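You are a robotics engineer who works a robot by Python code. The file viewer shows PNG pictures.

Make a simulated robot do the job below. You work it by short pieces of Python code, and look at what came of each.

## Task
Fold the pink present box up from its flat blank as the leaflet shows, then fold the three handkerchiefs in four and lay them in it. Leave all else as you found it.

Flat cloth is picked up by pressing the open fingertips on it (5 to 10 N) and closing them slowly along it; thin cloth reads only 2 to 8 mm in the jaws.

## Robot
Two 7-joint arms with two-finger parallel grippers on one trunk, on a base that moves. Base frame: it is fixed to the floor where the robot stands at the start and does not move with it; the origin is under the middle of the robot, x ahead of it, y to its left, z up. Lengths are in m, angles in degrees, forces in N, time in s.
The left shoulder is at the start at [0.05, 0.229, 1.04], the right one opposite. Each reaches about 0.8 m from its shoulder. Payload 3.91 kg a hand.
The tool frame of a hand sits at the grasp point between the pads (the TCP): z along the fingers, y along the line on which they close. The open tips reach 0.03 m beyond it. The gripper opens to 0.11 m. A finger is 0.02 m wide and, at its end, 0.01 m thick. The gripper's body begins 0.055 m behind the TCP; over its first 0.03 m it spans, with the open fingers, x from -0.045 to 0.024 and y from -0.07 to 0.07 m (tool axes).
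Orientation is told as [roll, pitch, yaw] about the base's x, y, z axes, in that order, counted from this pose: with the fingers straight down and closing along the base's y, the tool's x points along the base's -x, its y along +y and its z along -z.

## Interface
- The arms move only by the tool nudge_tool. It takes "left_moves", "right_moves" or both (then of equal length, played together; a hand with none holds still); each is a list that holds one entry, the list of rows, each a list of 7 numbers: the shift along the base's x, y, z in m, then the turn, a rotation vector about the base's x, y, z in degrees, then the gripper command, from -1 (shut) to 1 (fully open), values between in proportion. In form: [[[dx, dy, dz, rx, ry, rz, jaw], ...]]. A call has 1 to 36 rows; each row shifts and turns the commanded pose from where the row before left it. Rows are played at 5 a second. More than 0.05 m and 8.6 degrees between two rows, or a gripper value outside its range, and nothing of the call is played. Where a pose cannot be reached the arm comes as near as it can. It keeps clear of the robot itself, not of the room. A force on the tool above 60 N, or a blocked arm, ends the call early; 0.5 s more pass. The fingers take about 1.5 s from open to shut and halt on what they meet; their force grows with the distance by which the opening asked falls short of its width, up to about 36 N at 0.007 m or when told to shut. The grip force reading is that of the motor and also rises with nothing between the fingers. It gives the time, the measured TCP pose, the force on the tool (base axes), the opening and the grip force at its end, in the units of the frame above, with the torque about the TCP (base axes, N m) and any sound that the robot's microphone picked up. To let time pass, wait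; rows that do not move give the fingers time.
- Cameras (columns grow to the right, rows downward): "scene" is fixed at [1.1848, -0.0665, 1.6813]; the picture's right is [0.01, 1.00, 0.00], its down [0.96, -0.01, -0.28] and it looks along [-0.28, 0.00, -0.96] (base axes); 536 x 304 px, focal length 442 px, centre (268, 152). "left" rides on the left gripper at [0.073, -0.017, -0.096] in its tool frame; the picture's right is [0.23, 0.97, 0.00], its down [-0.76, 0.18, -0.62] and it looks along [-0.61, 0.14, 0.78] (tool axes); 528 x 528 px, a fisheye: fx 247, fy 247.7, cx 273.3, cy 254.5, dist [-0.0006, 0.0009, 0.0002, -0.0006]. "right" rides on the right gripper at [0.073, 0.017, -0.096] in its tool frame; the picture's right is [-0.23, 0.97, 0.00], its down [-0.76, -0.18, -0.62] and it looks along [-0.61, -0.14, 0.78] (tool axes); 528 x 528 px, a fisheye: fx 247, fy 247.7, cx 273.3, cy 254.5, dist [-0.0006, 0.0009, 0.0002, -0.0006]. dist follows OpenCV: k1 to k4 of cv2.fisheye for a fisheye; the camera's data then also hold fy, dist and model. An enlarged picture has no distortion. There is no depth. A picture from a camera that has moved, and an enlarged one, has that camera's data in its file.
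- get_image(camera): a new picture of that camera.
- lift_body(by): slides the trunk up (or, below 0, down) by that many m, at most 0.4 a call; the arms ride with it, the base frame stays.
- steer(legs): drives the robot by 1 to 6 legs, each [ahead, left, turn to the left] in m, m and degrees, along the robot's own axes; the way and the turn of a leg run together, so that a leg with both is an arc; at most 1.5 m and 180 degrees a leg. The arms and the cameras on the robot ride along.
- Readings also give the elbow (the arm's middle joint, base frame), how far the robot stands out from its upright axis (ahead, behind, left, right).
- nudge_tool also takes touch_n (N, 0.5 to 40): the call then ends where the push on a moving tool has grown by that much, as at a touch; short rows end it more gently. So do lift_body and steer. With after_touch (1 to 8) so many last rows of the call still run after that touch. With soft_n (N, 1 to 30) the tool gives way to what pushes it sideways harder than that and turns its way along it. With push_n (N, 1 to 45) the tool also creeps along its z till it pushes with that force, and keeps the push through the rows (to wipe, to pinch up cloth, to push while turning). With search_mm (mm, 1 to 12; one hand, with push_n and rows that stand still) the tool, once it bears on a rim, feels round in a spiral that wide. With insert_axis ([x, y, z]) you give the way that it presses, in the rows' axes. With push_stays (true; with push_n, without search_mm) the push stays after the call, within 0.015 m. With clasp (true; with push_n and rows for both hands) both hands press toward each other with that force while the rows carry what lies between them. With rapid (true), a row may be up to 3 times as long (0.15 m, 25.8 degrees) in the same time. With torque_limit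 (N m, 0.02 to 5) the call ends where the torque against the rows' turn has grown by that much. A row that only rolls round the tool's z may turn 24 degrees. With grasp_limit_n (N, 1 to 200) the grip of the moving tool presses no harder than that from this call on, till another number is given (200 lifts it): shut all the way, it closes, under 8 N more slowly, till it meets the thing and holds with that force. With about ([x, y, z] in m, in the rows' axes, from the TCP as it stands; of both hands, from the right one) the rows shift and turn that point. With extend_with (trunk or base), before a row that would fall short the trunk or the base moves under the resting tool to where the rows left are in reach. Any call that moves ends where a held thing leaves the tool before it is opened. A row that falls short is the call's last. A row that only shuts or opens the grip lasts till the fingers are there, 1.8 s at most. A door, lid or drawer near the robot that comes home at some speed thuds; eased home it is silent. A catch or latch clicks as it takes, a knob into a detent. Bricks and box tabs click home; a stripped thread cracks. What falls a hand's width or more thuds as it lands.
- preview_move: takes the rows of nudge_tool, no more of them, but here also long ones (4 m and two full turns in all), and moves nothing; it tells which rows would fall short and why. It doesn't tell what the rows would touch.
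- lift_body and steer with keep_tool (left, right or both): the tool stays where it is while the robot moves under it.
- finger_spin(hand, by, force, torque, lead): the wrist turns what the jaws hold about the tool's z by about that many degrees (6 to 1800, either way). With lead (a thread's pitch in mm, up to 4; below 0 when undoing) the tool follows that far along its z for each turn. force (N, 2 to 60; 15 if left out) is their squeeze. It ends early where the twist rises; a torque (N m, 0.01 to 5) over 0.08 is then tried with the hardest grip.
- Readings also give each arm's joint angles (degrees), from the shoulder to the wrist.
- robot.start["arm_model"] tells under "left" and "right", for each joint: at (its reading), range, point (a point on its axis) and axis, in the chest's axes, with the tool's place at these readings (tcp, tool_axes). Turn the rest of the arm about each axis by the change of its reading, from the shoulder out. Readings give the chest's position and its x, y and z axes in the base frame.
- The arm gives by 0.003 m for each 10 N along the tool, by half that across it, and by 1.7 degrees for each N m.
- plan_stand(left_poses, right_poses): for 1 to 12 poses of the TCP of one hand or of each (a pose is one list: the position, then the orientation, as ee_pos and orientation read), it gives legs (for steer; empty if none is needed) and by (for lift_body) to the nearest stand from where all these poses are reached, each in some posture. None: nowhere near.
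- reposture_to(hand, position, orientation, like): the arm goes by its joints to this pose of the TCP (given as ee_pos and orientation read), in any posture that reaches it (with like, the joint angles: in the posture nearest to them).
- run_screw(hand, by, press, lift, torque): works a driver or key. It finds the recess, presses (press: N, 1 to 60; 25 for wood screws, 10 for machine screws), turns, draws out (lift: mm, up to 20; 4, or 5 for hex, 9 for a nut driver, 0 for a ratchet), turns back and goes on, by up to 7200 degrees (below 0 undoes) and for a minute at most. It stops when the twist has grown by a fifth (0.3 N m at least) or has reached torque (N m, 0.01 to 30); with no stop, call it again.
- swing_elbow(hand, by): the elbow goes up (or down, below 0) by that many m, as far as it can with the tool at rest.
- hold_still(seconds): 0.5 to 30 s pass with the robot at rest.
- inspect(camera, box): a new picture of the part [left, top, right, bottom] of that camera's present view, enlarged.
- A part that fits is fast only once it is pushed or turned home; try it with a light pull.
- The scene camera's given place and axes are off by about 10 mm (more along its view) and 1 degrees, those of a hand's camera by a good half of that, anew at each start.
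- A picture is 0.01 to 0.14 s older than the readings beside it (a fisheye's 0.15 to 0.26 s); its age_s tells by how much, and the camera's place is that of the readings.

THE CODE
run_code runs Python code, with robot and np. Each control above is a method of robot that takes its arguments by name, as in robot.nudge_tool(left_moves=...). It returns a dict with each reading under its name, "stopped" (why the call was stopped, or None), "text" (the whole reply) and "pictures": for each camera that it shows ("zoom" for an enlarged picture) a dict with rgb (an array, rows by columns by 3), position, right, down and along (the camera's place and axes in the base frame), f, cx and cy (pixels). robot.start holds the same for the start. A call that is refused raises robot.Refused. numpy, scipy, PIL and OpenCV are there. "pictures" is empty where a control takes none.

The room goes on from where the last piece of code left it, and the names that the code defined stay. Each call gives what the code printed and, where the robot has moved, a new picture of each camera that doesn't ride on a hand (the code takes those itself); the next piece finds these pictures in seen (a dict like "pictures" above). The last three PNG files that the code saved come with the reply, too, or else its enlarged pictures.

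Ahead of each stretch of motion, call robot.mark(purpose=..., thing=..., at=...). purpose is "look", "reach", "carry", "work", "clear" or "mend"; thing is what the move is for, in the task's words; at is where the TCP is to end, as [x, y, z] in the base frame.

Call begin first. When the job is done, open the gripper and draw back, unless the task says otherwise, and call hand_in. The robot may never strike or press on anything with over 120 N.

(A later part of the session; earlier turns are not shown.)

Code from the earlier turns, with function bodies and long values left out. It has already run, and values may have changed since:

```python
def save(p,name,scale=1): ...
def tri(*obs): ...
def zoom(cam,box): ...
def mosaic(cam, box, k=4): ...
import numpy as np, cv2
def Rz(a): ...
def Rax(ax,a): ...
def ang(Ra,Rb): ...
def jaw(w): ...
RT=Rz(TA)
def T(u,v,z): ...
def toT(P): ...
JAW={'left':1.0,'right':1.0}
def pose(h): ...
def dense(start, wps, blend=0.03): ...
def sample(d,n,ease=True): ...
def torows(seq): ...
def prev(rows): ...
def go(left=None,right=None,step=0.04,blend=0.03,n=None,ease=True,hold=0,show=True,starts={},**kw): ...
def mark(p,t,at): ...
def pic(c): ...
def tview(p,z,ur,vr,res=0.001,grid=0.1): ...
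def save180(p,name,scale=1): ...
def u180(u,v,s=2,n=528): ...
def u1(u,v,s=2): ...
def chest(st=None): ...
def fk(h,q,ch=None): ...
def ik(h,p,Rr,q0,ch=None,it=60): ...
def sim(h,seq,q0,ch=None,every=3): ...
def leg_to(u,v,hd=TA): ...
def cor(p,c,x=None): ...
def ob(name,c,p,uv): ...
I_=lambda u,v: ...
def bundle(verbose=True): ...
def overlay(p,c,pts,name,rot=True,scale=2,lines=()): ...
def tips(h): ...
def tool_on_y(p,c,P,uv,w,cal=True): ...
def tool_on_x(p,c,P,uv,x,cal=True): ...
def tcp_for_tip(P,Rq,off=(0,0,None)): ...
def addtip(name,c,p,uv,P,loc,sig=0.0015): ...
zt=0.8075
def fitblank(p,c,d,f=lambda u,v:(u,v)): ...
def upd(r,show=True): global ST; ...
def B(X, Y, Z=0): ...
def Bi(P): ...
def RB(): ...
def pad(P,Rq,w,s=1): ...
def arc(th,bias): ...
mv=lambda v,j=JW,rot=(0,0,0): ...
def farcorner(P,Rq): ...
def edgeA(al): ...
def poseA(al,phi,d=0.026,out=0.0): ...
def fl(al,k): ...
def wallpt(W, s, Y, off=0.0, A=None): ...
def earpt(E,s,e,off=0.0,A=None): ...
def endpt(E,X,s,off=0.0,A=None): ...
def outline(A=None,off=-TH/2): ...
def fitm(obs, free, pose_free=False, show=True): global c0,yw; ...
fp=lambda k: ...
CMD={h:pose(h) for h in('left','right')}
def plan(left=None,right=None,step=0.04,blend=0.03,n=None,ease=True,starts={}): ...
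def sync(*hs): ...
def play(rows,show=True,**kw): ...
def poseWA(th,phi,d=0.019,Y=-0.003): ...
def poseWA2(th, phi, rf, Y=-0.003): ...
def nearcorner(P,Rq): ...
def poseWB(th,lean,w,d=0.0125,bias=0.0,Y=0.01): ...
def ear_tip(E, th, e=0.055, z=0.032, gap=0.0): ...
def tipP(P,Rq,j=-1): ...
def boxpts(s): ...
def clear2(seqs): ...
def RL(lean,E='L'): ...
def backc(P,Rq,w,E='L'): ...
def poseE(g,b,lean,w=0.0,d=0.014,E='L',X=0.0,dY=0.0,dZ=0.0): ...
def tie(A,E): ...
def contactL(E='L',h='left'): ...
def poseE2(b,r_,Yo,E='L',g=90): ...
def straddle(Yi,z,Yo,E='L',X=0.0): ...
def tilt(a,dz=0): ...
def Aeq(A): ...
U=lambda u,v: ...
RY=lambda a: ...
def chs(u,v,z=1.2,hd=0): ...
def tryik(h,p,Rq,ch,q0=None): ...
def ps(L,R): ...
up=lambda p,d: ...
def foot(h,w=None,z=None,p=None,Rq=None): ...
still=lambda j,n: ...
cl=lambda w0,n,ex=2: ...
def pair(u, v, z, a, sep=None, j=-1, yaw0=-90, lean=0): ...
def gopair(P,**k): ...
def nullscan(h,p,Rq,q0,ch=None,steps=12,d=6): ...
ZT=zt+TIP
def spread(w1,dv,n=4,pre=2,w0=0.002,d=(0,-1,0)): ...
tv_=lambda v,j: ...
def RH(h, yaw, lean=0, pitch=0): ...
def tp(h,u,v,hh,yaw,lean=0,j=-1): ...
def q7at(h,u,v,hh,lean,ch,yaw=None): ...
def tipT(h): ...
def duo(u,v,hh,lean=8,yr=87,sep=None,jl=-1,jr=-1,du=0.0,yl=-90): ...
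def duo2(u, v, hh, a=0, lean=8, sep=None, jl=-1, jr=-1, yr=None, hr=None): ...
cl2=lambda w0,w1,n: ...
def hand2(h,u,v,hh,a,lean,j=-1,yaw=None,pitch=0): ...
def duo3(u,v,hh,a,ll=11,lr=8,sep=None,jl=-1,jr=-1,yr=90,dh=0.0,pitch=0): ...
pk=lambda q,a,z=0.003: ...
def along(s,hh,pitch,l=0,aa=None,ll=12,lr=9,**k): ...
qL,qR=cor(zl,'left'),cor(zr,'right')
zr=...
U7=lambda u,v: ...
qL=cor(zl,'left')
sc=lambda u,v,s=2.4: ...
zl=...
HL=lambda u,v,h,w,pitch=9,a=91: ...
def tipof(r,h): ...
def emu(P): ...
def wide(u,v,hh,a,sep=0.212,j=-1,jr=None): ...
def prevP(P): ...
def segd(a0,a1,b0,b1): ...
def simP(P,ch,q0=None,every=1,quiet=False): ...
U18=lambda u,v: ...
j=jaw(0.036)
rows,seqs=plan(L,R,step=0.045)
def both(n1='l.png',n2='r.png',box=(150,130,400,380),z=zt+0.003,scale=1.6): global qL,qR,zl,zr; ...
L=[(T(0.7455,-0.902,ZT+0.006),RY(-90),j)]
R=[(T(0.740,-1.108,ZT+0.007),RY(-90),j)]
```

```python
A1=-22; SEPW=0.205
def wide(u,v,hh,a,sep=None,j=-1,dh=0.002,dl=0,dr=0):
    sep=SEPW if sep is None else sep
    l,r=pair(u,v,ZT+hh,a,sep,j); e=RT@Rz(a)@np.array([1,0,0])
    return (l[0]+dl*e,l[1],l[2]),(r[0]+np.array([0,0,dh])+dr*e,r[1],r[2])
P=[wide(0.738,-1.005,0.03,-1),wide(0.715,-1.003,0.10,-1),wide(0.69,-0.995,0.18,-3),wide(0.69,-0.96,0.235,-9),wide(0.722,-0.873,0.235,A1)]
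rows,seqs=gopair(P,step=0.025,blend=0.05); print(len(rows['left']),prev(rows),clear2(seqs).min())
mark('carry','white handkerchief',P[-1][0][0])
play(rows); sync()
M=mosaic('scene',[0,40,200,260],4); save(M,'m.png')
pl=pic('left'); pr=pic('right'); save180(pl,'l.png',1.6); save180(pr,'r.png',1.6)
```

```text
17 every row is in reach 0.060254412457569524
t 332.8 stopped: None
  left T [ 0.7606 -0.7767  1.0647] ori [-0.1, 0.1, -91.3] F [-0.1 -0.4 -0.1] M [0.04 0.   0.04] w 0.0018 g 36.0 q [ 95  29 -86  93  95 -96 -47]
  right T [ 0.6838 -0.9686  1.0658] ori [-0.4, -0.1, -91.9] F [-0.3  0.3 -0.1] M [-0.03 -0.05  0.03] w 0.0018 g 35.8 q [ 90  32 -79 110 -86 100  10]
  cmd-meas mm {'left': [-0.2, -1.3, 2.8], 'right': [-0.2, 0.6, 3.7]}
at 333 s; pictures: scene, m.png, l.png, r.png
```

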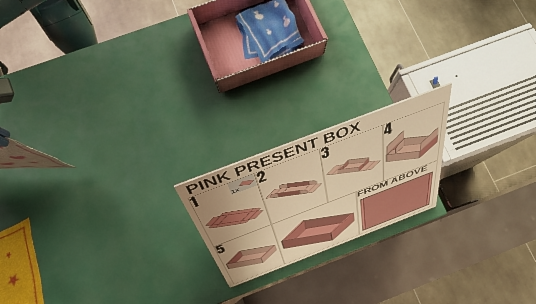

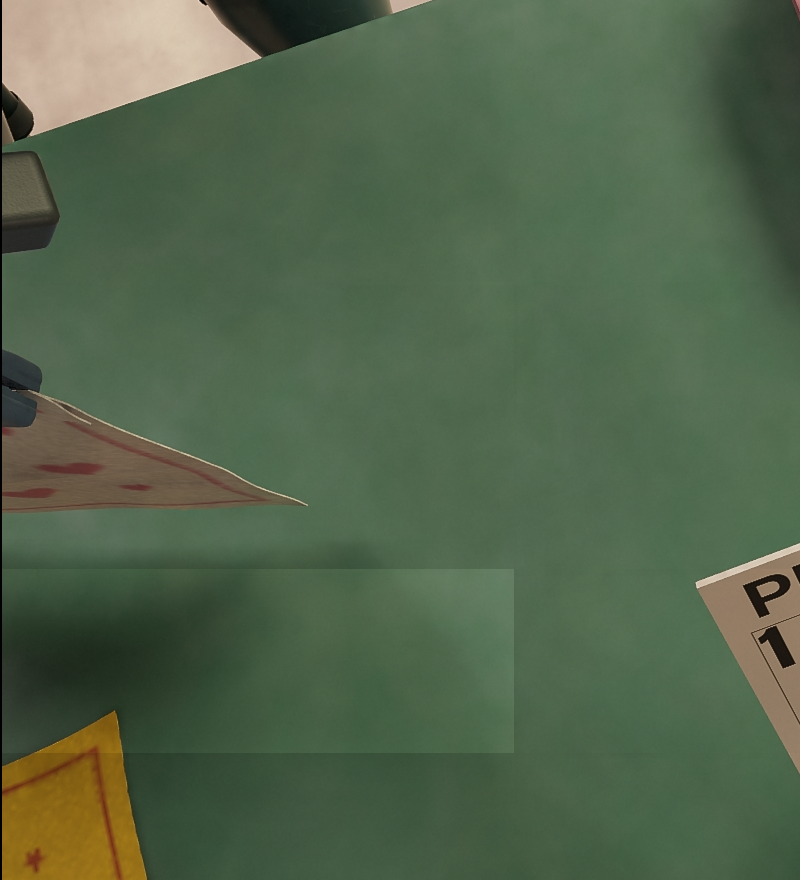

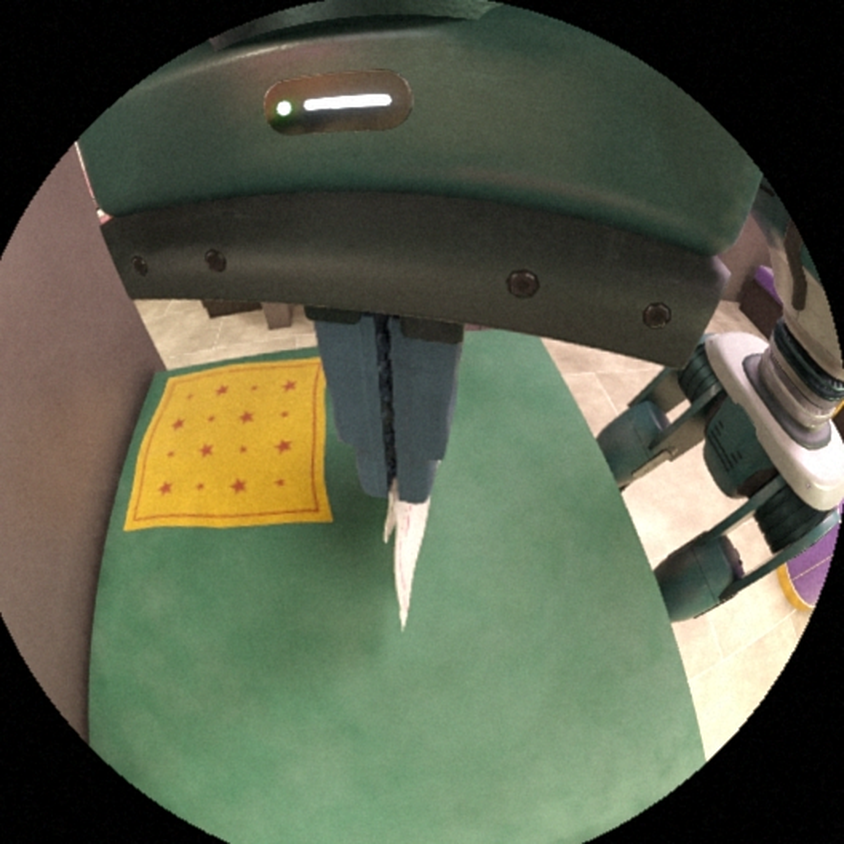

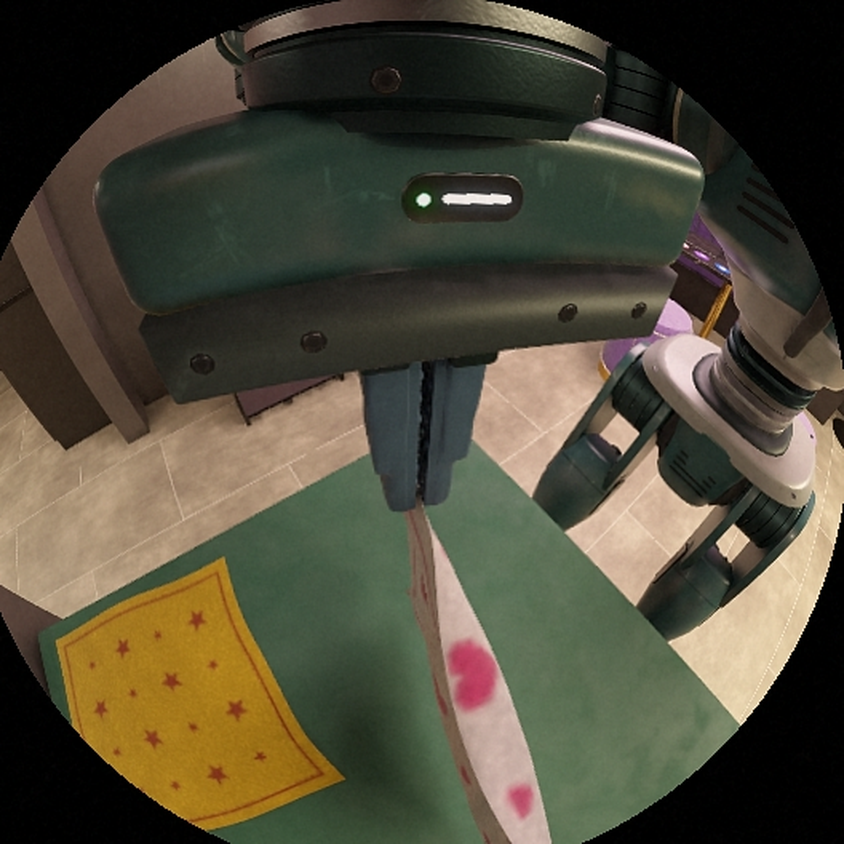

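```python
X,e=tri((cor(M,'scene'),307,505),(cor(pl,'left'),*U(403,631))); print('bottom corner',toT(X)-[0,0,zt],e,tipT('left'))
E1=(Rz(A1)@np.array([1,0,0]))[:2]; C1=np.array([0.722,-0.873])
w1=lambda x,h,**k:wide(*(C1-x*E1),h,A1,**k)
P=[w1(0.012,0.205),w1(0.05,0.167),w1(0.11,0.117),w1(0.162,0.07)]
rows,seqs=gopair(P,step=0.016,blend=0.04); print(len(rows['left']),prev(rows))
mark('work','white handkerchief',P[-1][0][0])
play(rows)
M=mosaic('scene',[0,40,200,260],4); save(M,'m.png')
pl=pic('left'); pr=pic('right'); save180(pl,'l.png',1.6); save180(pr,'r.png',1.6)
```

```text
bottom corner [ 0.764  -0.7502  0.0365] [0.0044 0.0044] [ 0.7605 -0.7767  0.2322]
17 every row is in reach
t 337.0 stopped: None
  left T [ 0.61   -0.7186  0.9023] ori [-0.1, 0.3, -91.7] F [ 0.1 -0.5  0.2] M [0.06 0.02 0.04] w 0.0018 g 35.9 q [  79   48 -100  128   72  -80  -30]
  right T [ 0.5331 -0.9075  0.9039] ori [0.1, -0.1, -91.5] F [-0.2  0.2  0.1] M [-0.03 -0.03  0.03] w 0.0018 g 35.7 q [  72   20  -98  129 -112   90   41]
  cmd-meas mm {'left': [0.2, 1.3, 0.2], 'right': [0.3, 0.2, 0.6]}
at 337 s; pictures: scene, m.png, l.png, r.png
```

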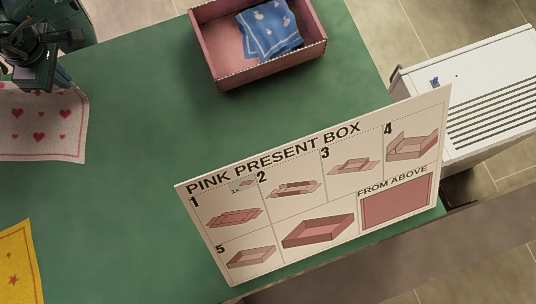

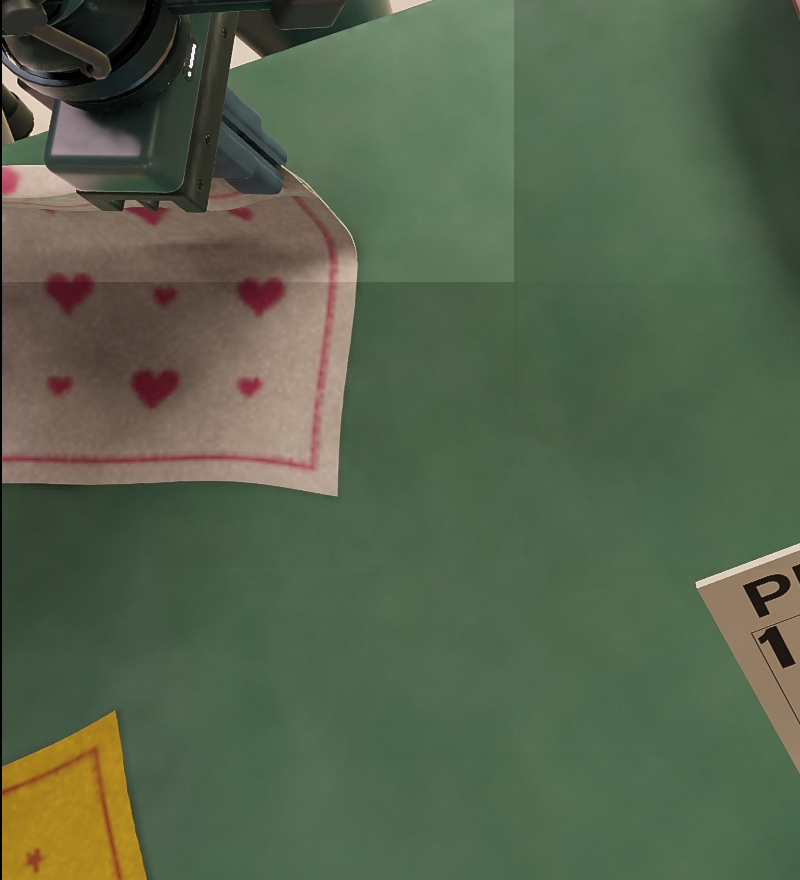

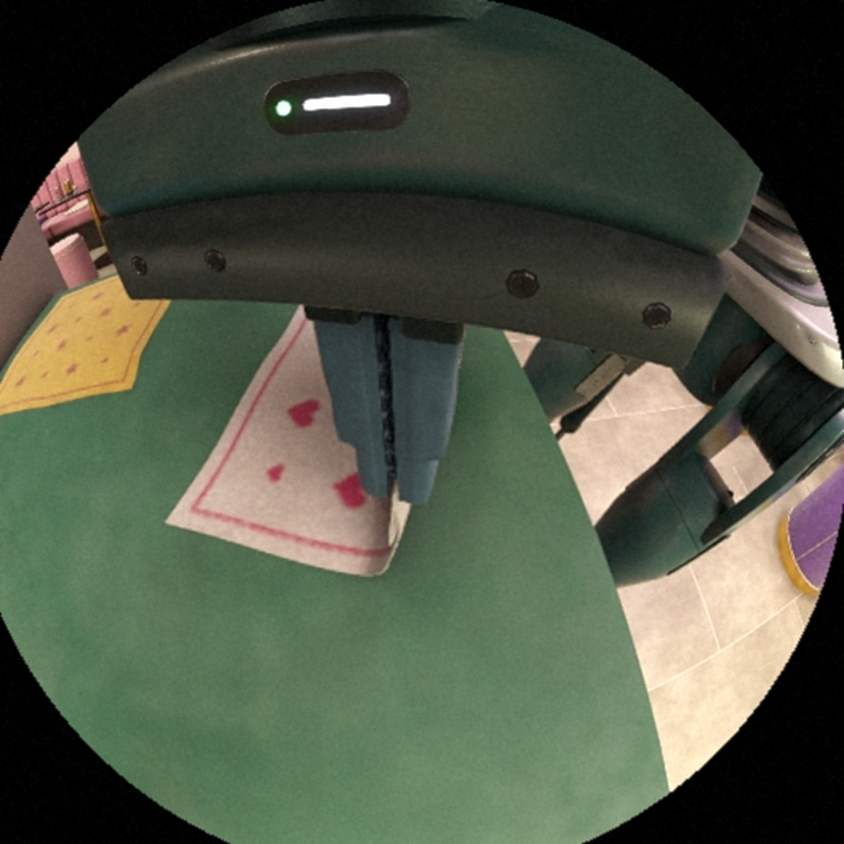

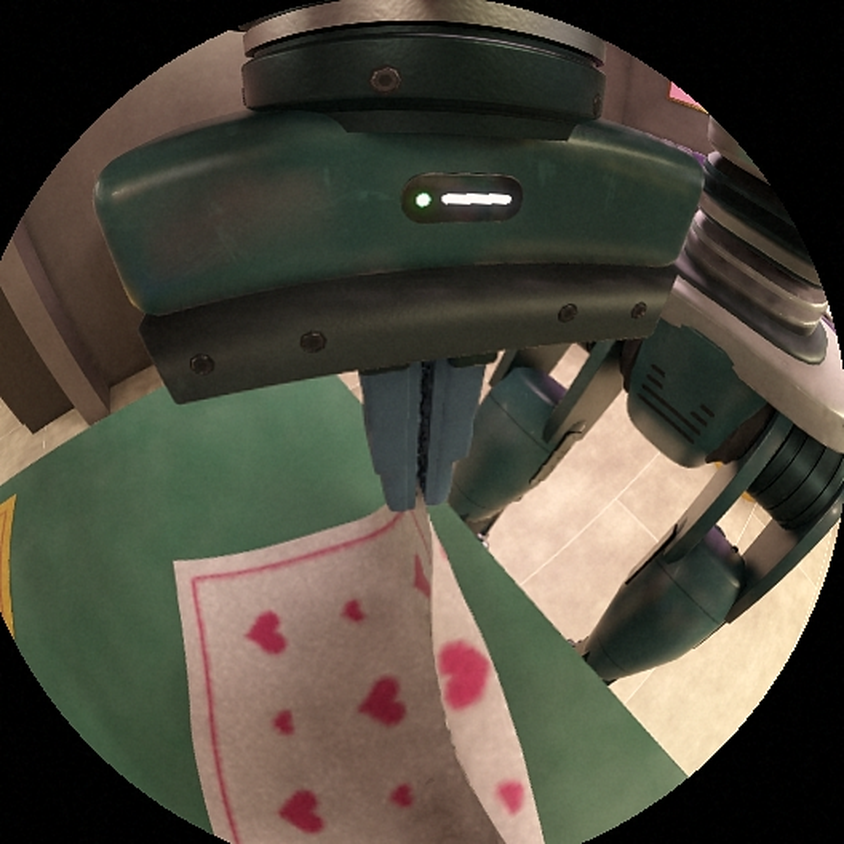

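```python
FLc=pk(cor(pl,'left'),U(165,521),0.002); FRc=pk(cor(pr,'right'),U(174,561),0.002)
print(FLc,FRc,'scene',pk(cor(M,'scene'),(338,495),0.002),np.linalg.norm(FLc-FRc))
D1=(Rz(A1)@np.array([0,1,0]))[:2]
loc=lambda p:np.array([(np.asarray(p)[:2]-C1)@E1,(np.asarray(p)[:2]-C1)@D1]).round(4)
print('local',loc(FLc),loc(FRc),loc(tipT('left')),loc(tipT('right')))
print('edge pts',loc(pk(cor(pl,'left'),U(240,413),0.002)),loc(pk(cor(pl,'left'),U(300,562),0.002)),loc(pk(cor(pr,'right'),U(190,725),0.002)),loc(pk(cor(pr,'right'),U(300,542),0.002)))
```

```text
[ 0.7487 -0.7466] [ 0.6553 -0.9742] scene [ 0.7495 -0.7423] 0.2460189423601361
local [-0.0226  0.1272] [-0.0239 -0.1188] [-0.1617  0.1014] [-0.1622 -0.1028]
edge pts [-0.0337  0.0402] [-0.113   0.1242] [-0.03   -0.0234] [-0.1039 -0.1196]
at 337 s; pictures: none, as the robot has not moved
```

```python
XF=-0.023
def w2(x,h,y=0.003,**k): return wide(*(C1+(XF-x)*E1+y*D1),h,A1,**k)
P=[w2(0.120,0.066,0.0),w2(0.08,0.049,0.002),w2(0.048,0.030),w2(0.030,0.020)]
rows,seqs=gopair(P,step=0.015,blend=0.02)
P2=[w2(0.033,0.013),w2(0.037,0.008),w2(0.040,0.005)]
rows['left']+=torows([P[-1][0]]+[p[0] for p in P2]); rows['right']+=torows([P[-1][1]]+[p[1] for p in P2])
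mark('work','white handkerchief',P2[-1][0][0])
play(rows)
print(loc(tipT('left')),loc(tipT('right')),tipT('left')[2],tipT('right')[2])
both(box=(120,100,440,420))
M=mosaic('scene',[0,40,134,190],4); save(M,'m.png',1.3)
```

```text
t 340.2 stopped: None
  left T [ 0.7027 -0.7526  0.8376] ori [0.3, 0.3, -91.7] F [ 0.  -0.2  0. ] M [0.02 0.   0.03] w 0.0018 g 35.9 q [  73   35 -100  101   71  -74  -41]
  right T [ 0.6261 -0.9415  0.8393] ori [0.1, 0.0, -91.6] F [0.  0.  0.3] M [-0.01 -0.02  0.02] w 0.0018 g 36.4 q [  69   28 -100  112 -115   79   20]
  cmd-meas mm {'left': [0.4, 1.1, -0.1], 'right': [0.3, -0.2, 0.2]}
[-0.0628  0.1045] [-0.0633 -0.0994] 0.0051006853829310694 0.0068000380771678914
at 340 s; pictures: scene, l.png, r.png, m.png
```

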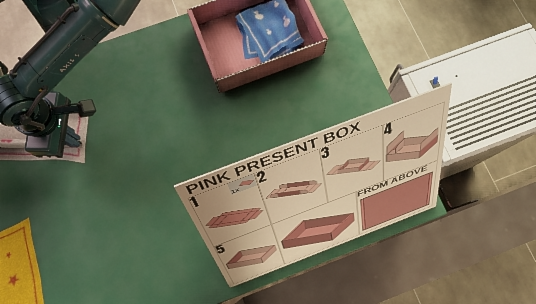

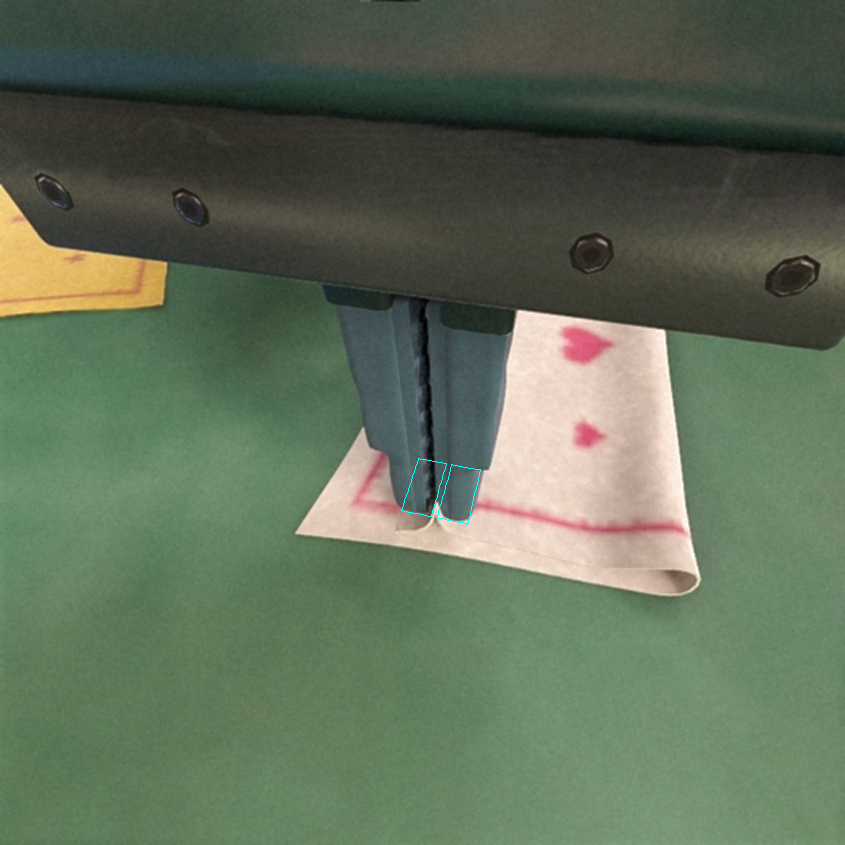

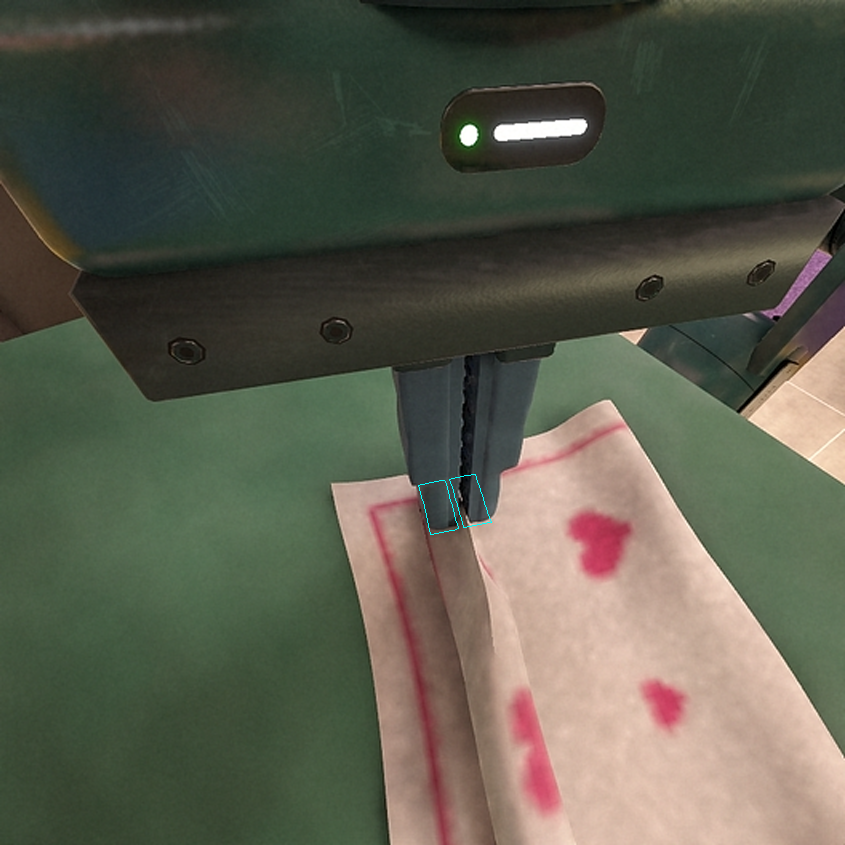

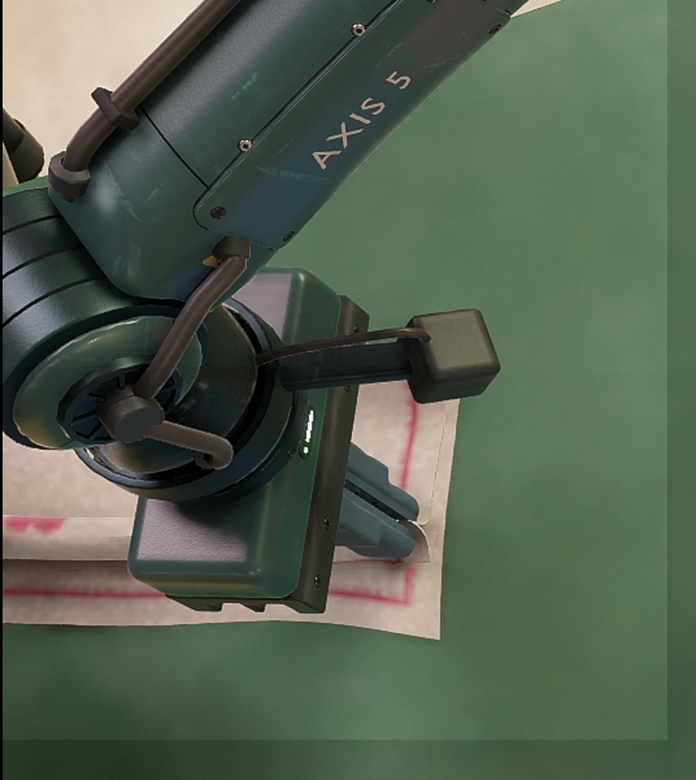

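```python
z=zoom('right',(190,70,330,240)); save180(z,'z1.png',1.6)
z=zoom('left',(230,190,330,270)); save180(z,'z2.png',1.6)
z=zoom('scene',(0,125,90,175)); save(z,'z3.png',1.7)
```

```text
at 340 s; pictures: z1.png, z2.png, z3.png
```

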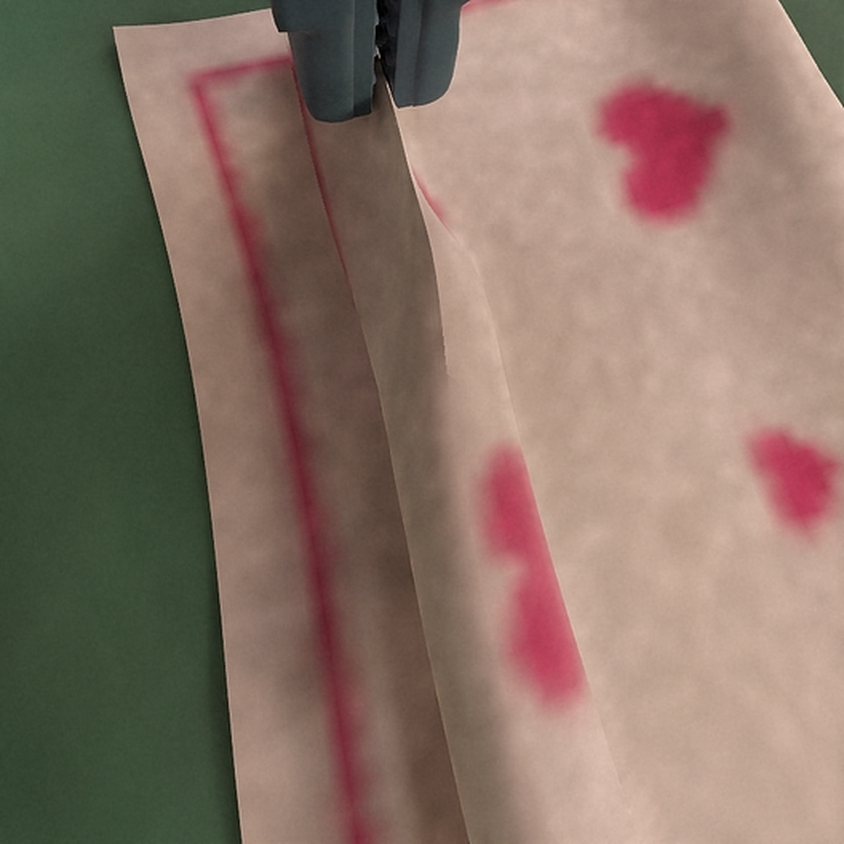

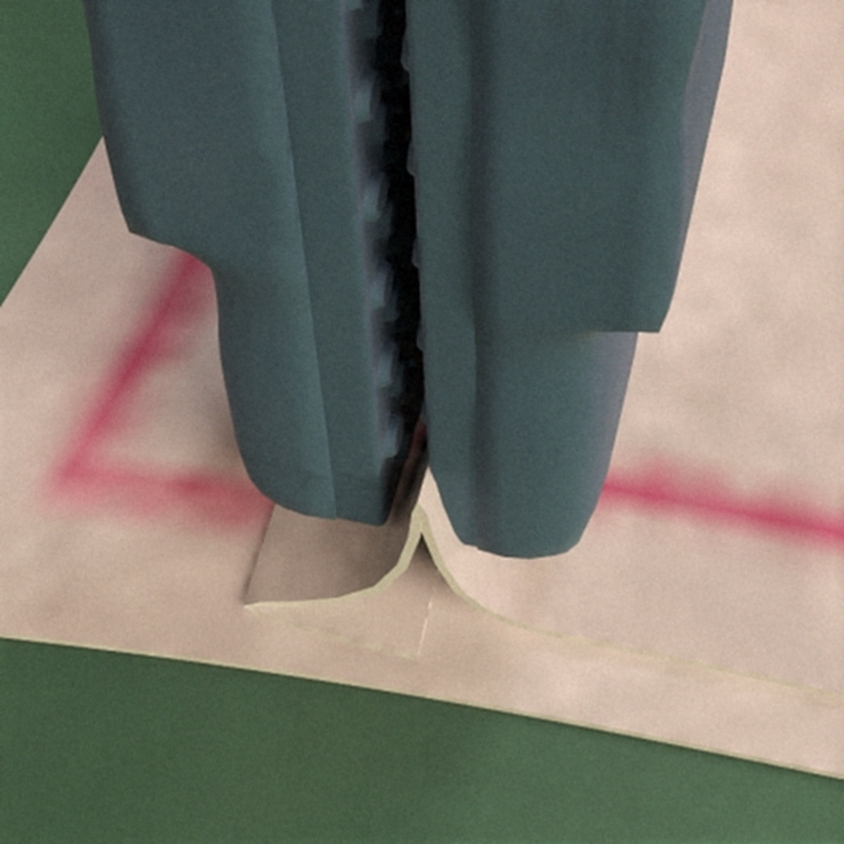

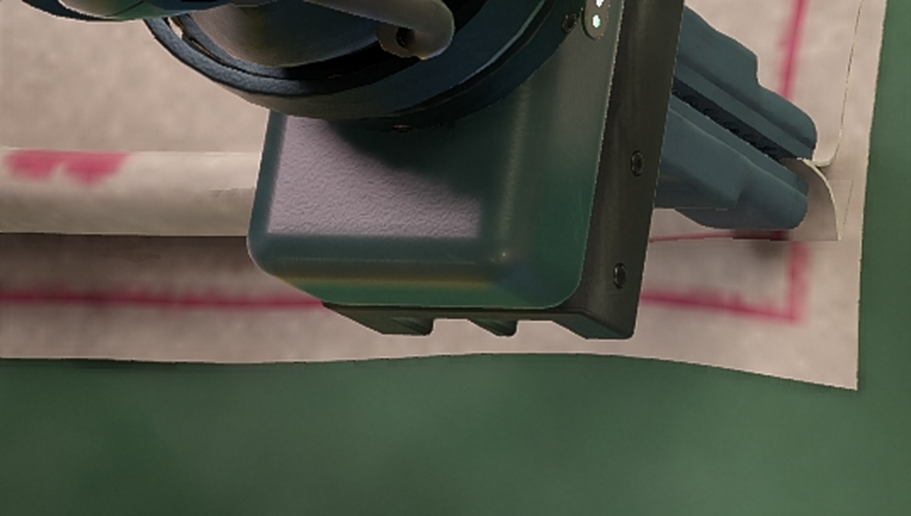

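```python
P=[w2(0.040,0.025,0.004),w2(0.034,0.046,0.005),w2(0.020,0.046,0.005)]
rows,seqs=gopair(P,step=0.013,blend=0.015)
mark('mend','white handkerchief',P[-1][0][0])
play(rows)
z=zoom('right',(170,60,350,260)); save180(z,'z1.png',1.6)
z=zoom('left',(210,150,350,270)); save180(z,'z2.png',1.6)
z=zoom('scene',(0,115,100,175)); save(z,'z3.png',1.7)
```

```text
t 342.1 stopped: None
  left T [ 0.7224 -0.7585  0.8787] ori [0.3, 0.3, -91.7] F [-0.2 -0.2  0.2] M [ 0.01 -0.01  0.03] w 0.0018 g 36.3 q [ 78  34 -98 100  77 -78 -43]
  right T [ 0.6454 -0.9477  0.8807] ori [0.1, 0.0, -91.6] F [-0.2  0.2  0. ] M [-0.03 -0.04  0.03] w 0.0018 g 35.5 q [  74   29  -97  113 -108   82   17]
  cmd-meas mm {'left': [-0.0, 1.3, -0.2], 'right': [0.2, 0.4, -0.2]}
at 342 s; pictures: scene, z1.png, z2.png, z3.png
```

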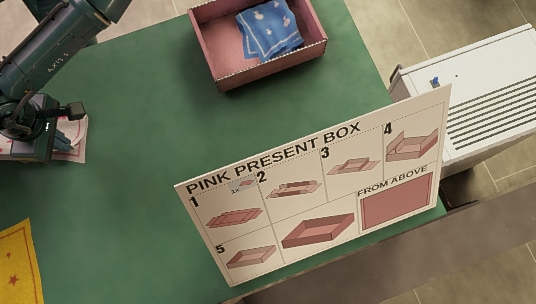

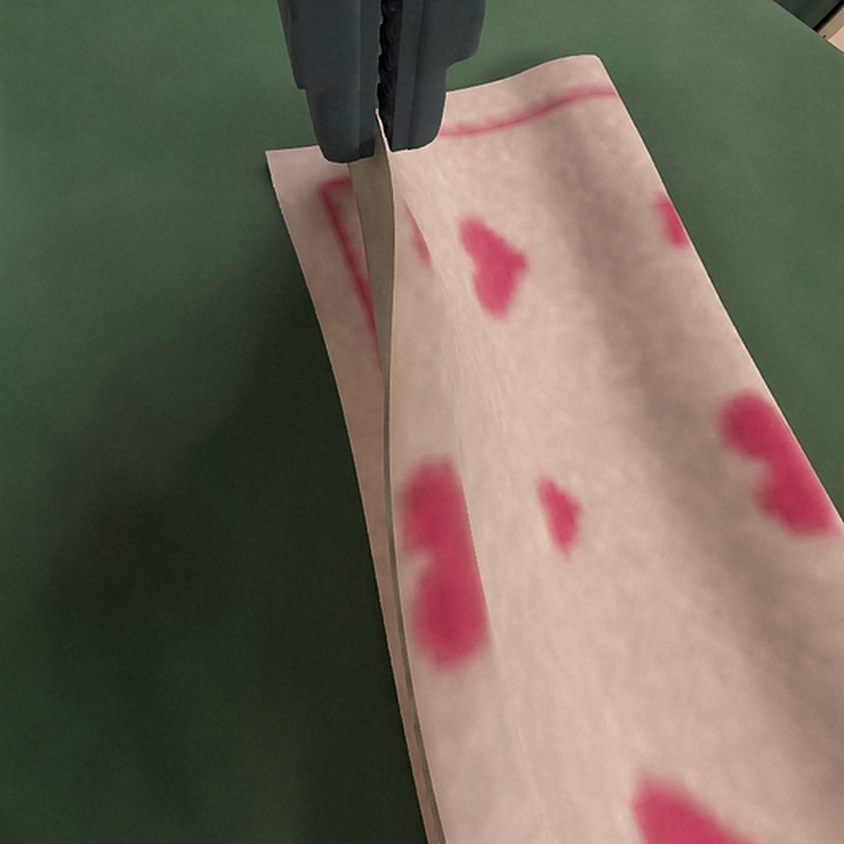

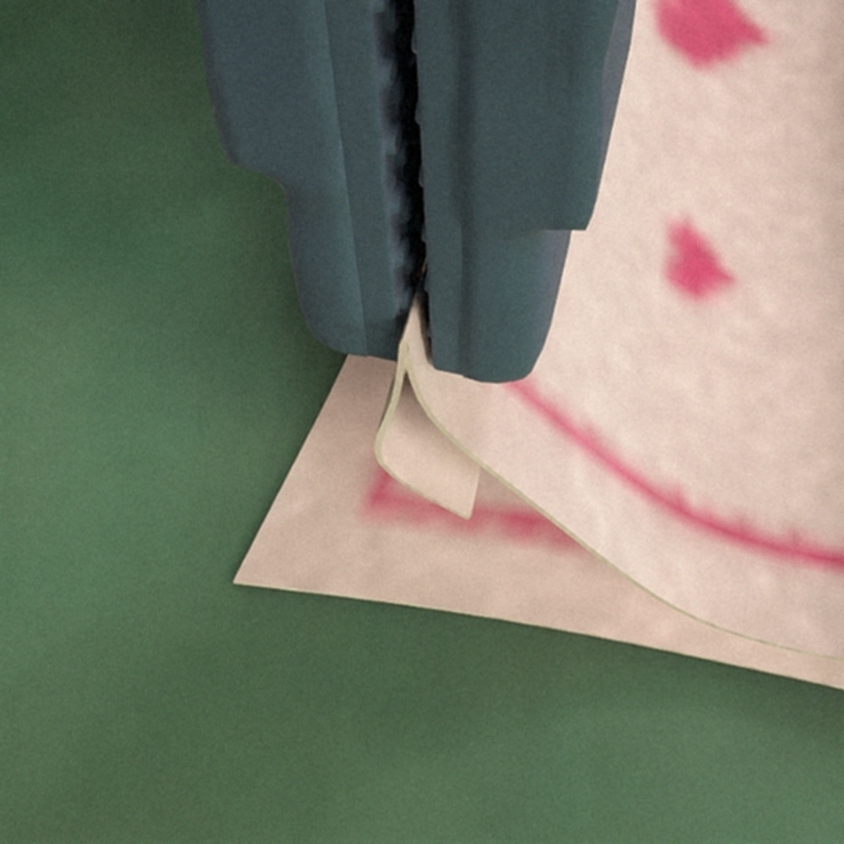

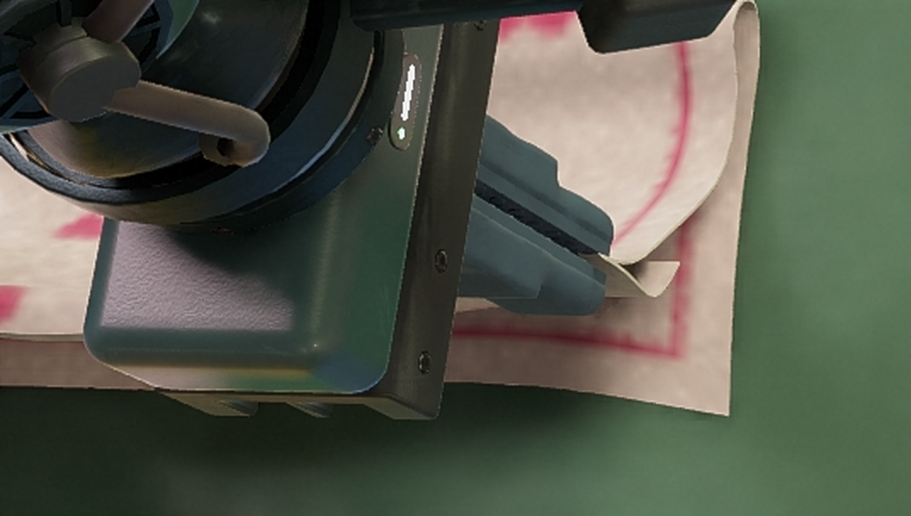

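```python
za=zoom('left',(210,150,350,270)); zs=zoom('scene',(0,115,100,175)); print(za['rgb'].shape,zs['rgb'].shape)
sc=lambda u,v,s:((u+.5)/s-.5,(v+.5)/s-.5)
for a,b in (((470,518),(680,262)),((378,450),(655,296)),((233,582),(729,415))):
    X,e=tri((cor(za,'left'),*U(*a)),(cor(zs,'scene'),*sc(*b,1.7))); X=toT(X); print(loc(X),round(X[2]-zt,4),e)
print(loc(tipT('left')),tipT('left')[2])
```

```text
(528, 528, 3) (304, 536, 3)
[-0.0504  0.1312] 0.0405 [0.0019 0.0019]
[-0.041   0.1293] 0.0468 [0.0021 0.0021]
[-0.0224  0.1329] 0.0101 [0.0021 0.0021]
[-0.0424  0.1064] 0.046200685382931095
at 342 s; pictures: 1267_zoom.png, 1268_zoom.png
```

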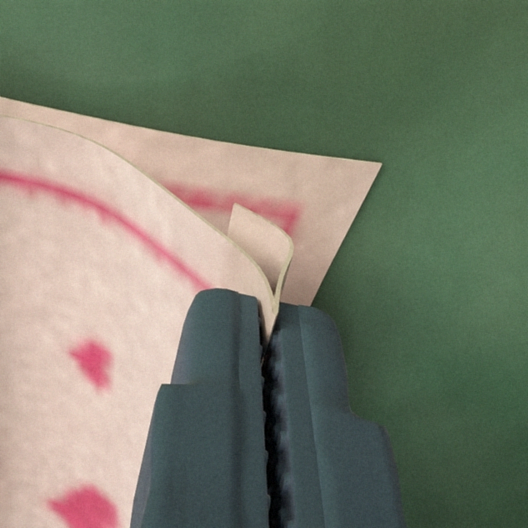

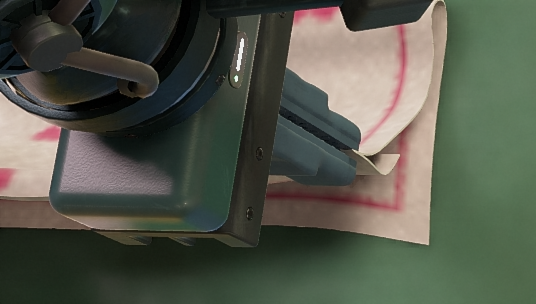

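```python
def w3(x,h,p,y=0.005,j=-1,dh=0.002):
    c=C1+(XF-x)*E1+y*D1; d=D1*SEPW/2
    return hand2('left',*(c+d),h,A1,0,j,-90,p),hand2('right',*(c-d),h+dh,A1,0,j,-90,p)
P=[w3(0.020,0.040,-7),w3(0.020,0.034,-14),w3(0.020,0.028,-21),w3(0.020,0.022,-27),w3(0.022,0.017,-28),w3(0.027,0.013,-28),w3(0.033,0.011,-25),w3(0.039,0.009,-19),w3(0.044,0.007,-12),w3(0.047,0.006,-5),w3(0.048,0.005,0)]
def rowsP(P): return {'left':torows([(*CMD['left'],JAW['left'])]+[p[0] for p in P]),'right':torows([(*CMD['right'],JAW['right'])]+[p[1] for p in P])}
rows=rowsP(P); t=prev(rows); print(t)
if 'every row' in t:
    mark('mend','white handkerchief',P[-1][0][0])
    play(rows)
    z1=zoom('right',(170,60,350,260)); save180(z1,'z1.png',1.6)
    z2=zoom('left',(210,150,350,270)); save180(z2,'z2.png',1.6)
    z3=zoom('scene',(0,115,100,175)); save(z3,'z3.png',1.7)
```

```text
every row is in reach
t 344.8 stopped: None
  left T [ 0.6963 -0.7474  0.838 ] ori [0.1, -0.2, -91.8] F [ 0.  -0.2  0.1] M [ 0.   -0.04  0.  ] w 0.0018 g 36.4 q [  74   36 -102  103   72  -73  -41]
  right T [ 0.6197 -0.9369  0.8397] ori [0.1, 0.2, -91.4] F [-0.1  0.4  0.1] M [-0.08 -0.07  0.  ] w 0.0018 g 36.2 q [  70   27 -101  113 -115   79   21]
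  cmd-meas mm {'left': [0.2, 0.6, -0.5], 'right': [-0.0, 0.1, -0.2]}
at 345 s; pictures: scene, z1.png, z2.png, z3.png
```

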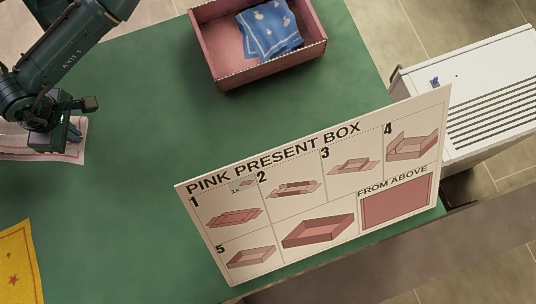

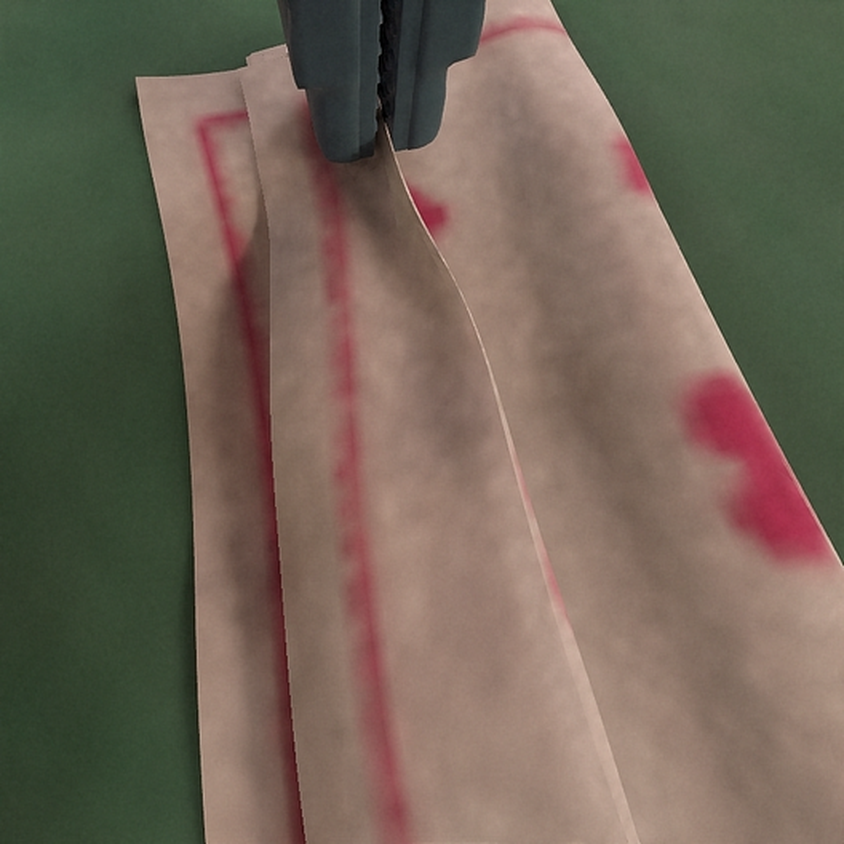

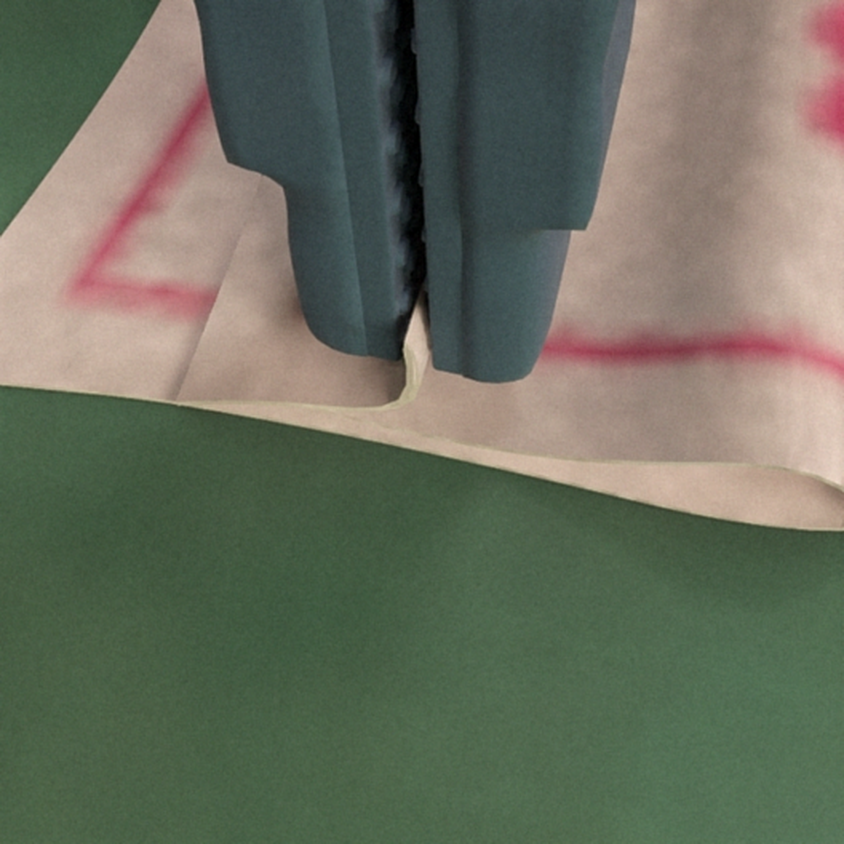

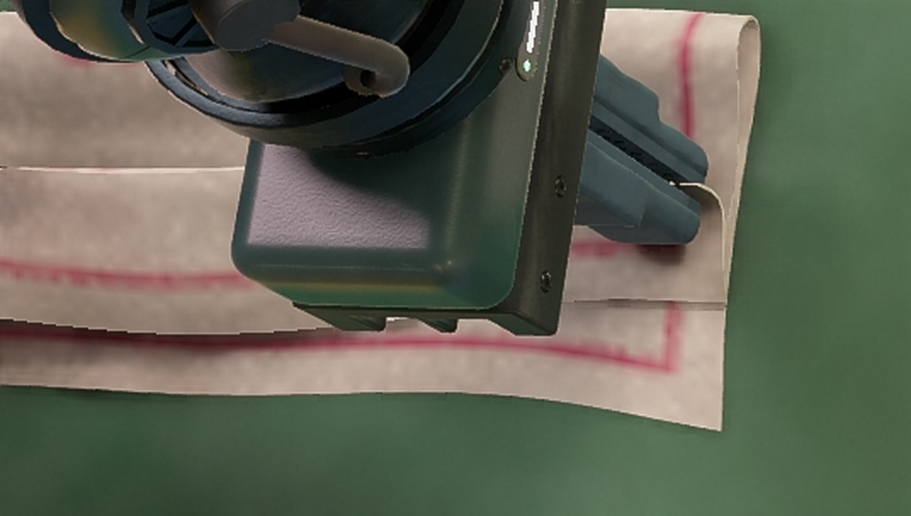

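```python
mark('work','white handkerchief',w3(0.032,0.002,0)[0][0])
play({'left':still(-1,3),'right':still(-1,3)},push_n=3)
def spread(E,dx,w0,w1,n=5):
    return [tv_([*(np.asarray(E)*dx/n),0],jaw(w)) for w in np.linspace(w0,w1,n+1)[1:]]+still(jaw(w1),1)
play({'left':spread(E1,0.016,0.002,0.027),'right':spread(E1,0.015,0.002,0.027)})
z1=zoom('right',(150,60,370,300)); save180(z1,'z1.png',1.6)
z2=zoom('left',(190,130,370,290)); save180(z2,'z2.png',1.6)
z3=zoom('scene',(0,115,100,175)); save(z3,'z3.png',1.7)
```

```text
t 345.7 stopped: None
  left T [ 0.6962 -0.7475  0.835 ] ori [0.2, -0.2, -91.8] F [-0.1 -0.4  0.5] M [ 0.04 -0.04  0.02] w 0.0018 g 35.9 q [  74   36 -102  103   72  -73  -41]
  right T [ 0.6193 -0.9372  0.8372] ori [0.2, 0.1, -91.5] F [-0.4  0.   0.6] M [-0.01 -0.08  0.01] w 0.0018 g 36.8 q [  70   27 -101  112 -115   79   21]
  cmd-meas mm {'left': [0.0, 0.0, 0.0], 'right': [0.0, 0.0, 0.0]}
t 347.2 stopped: None
  left T [ 0.7107 -0.754   0.8349] ori [0.2, 0.3, -91.9] F [-0.2 -0.2  0.3] M [ 0.02 -0.01  0.01] w 0.0269 g 0.1 q [  74   34 -101   99   73  -73  -42]
  right T [ 0.6334 -0.9429  0.8368] ori [0.2, 0.1, -91.5] F [-0.3  0.2  0.5] M [-0.05 -0.02  0.  ] w 0.0269 g 0.1 q [  70   28 -100  110 -114   78   18]
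  cmd-meas mm {'left': [0.4, 0.5, 0.1], 'right': [-0.2, 0.1, 0.4]}
at 347 s; pictures: scene, z1.png, z2.png, z3.png
```

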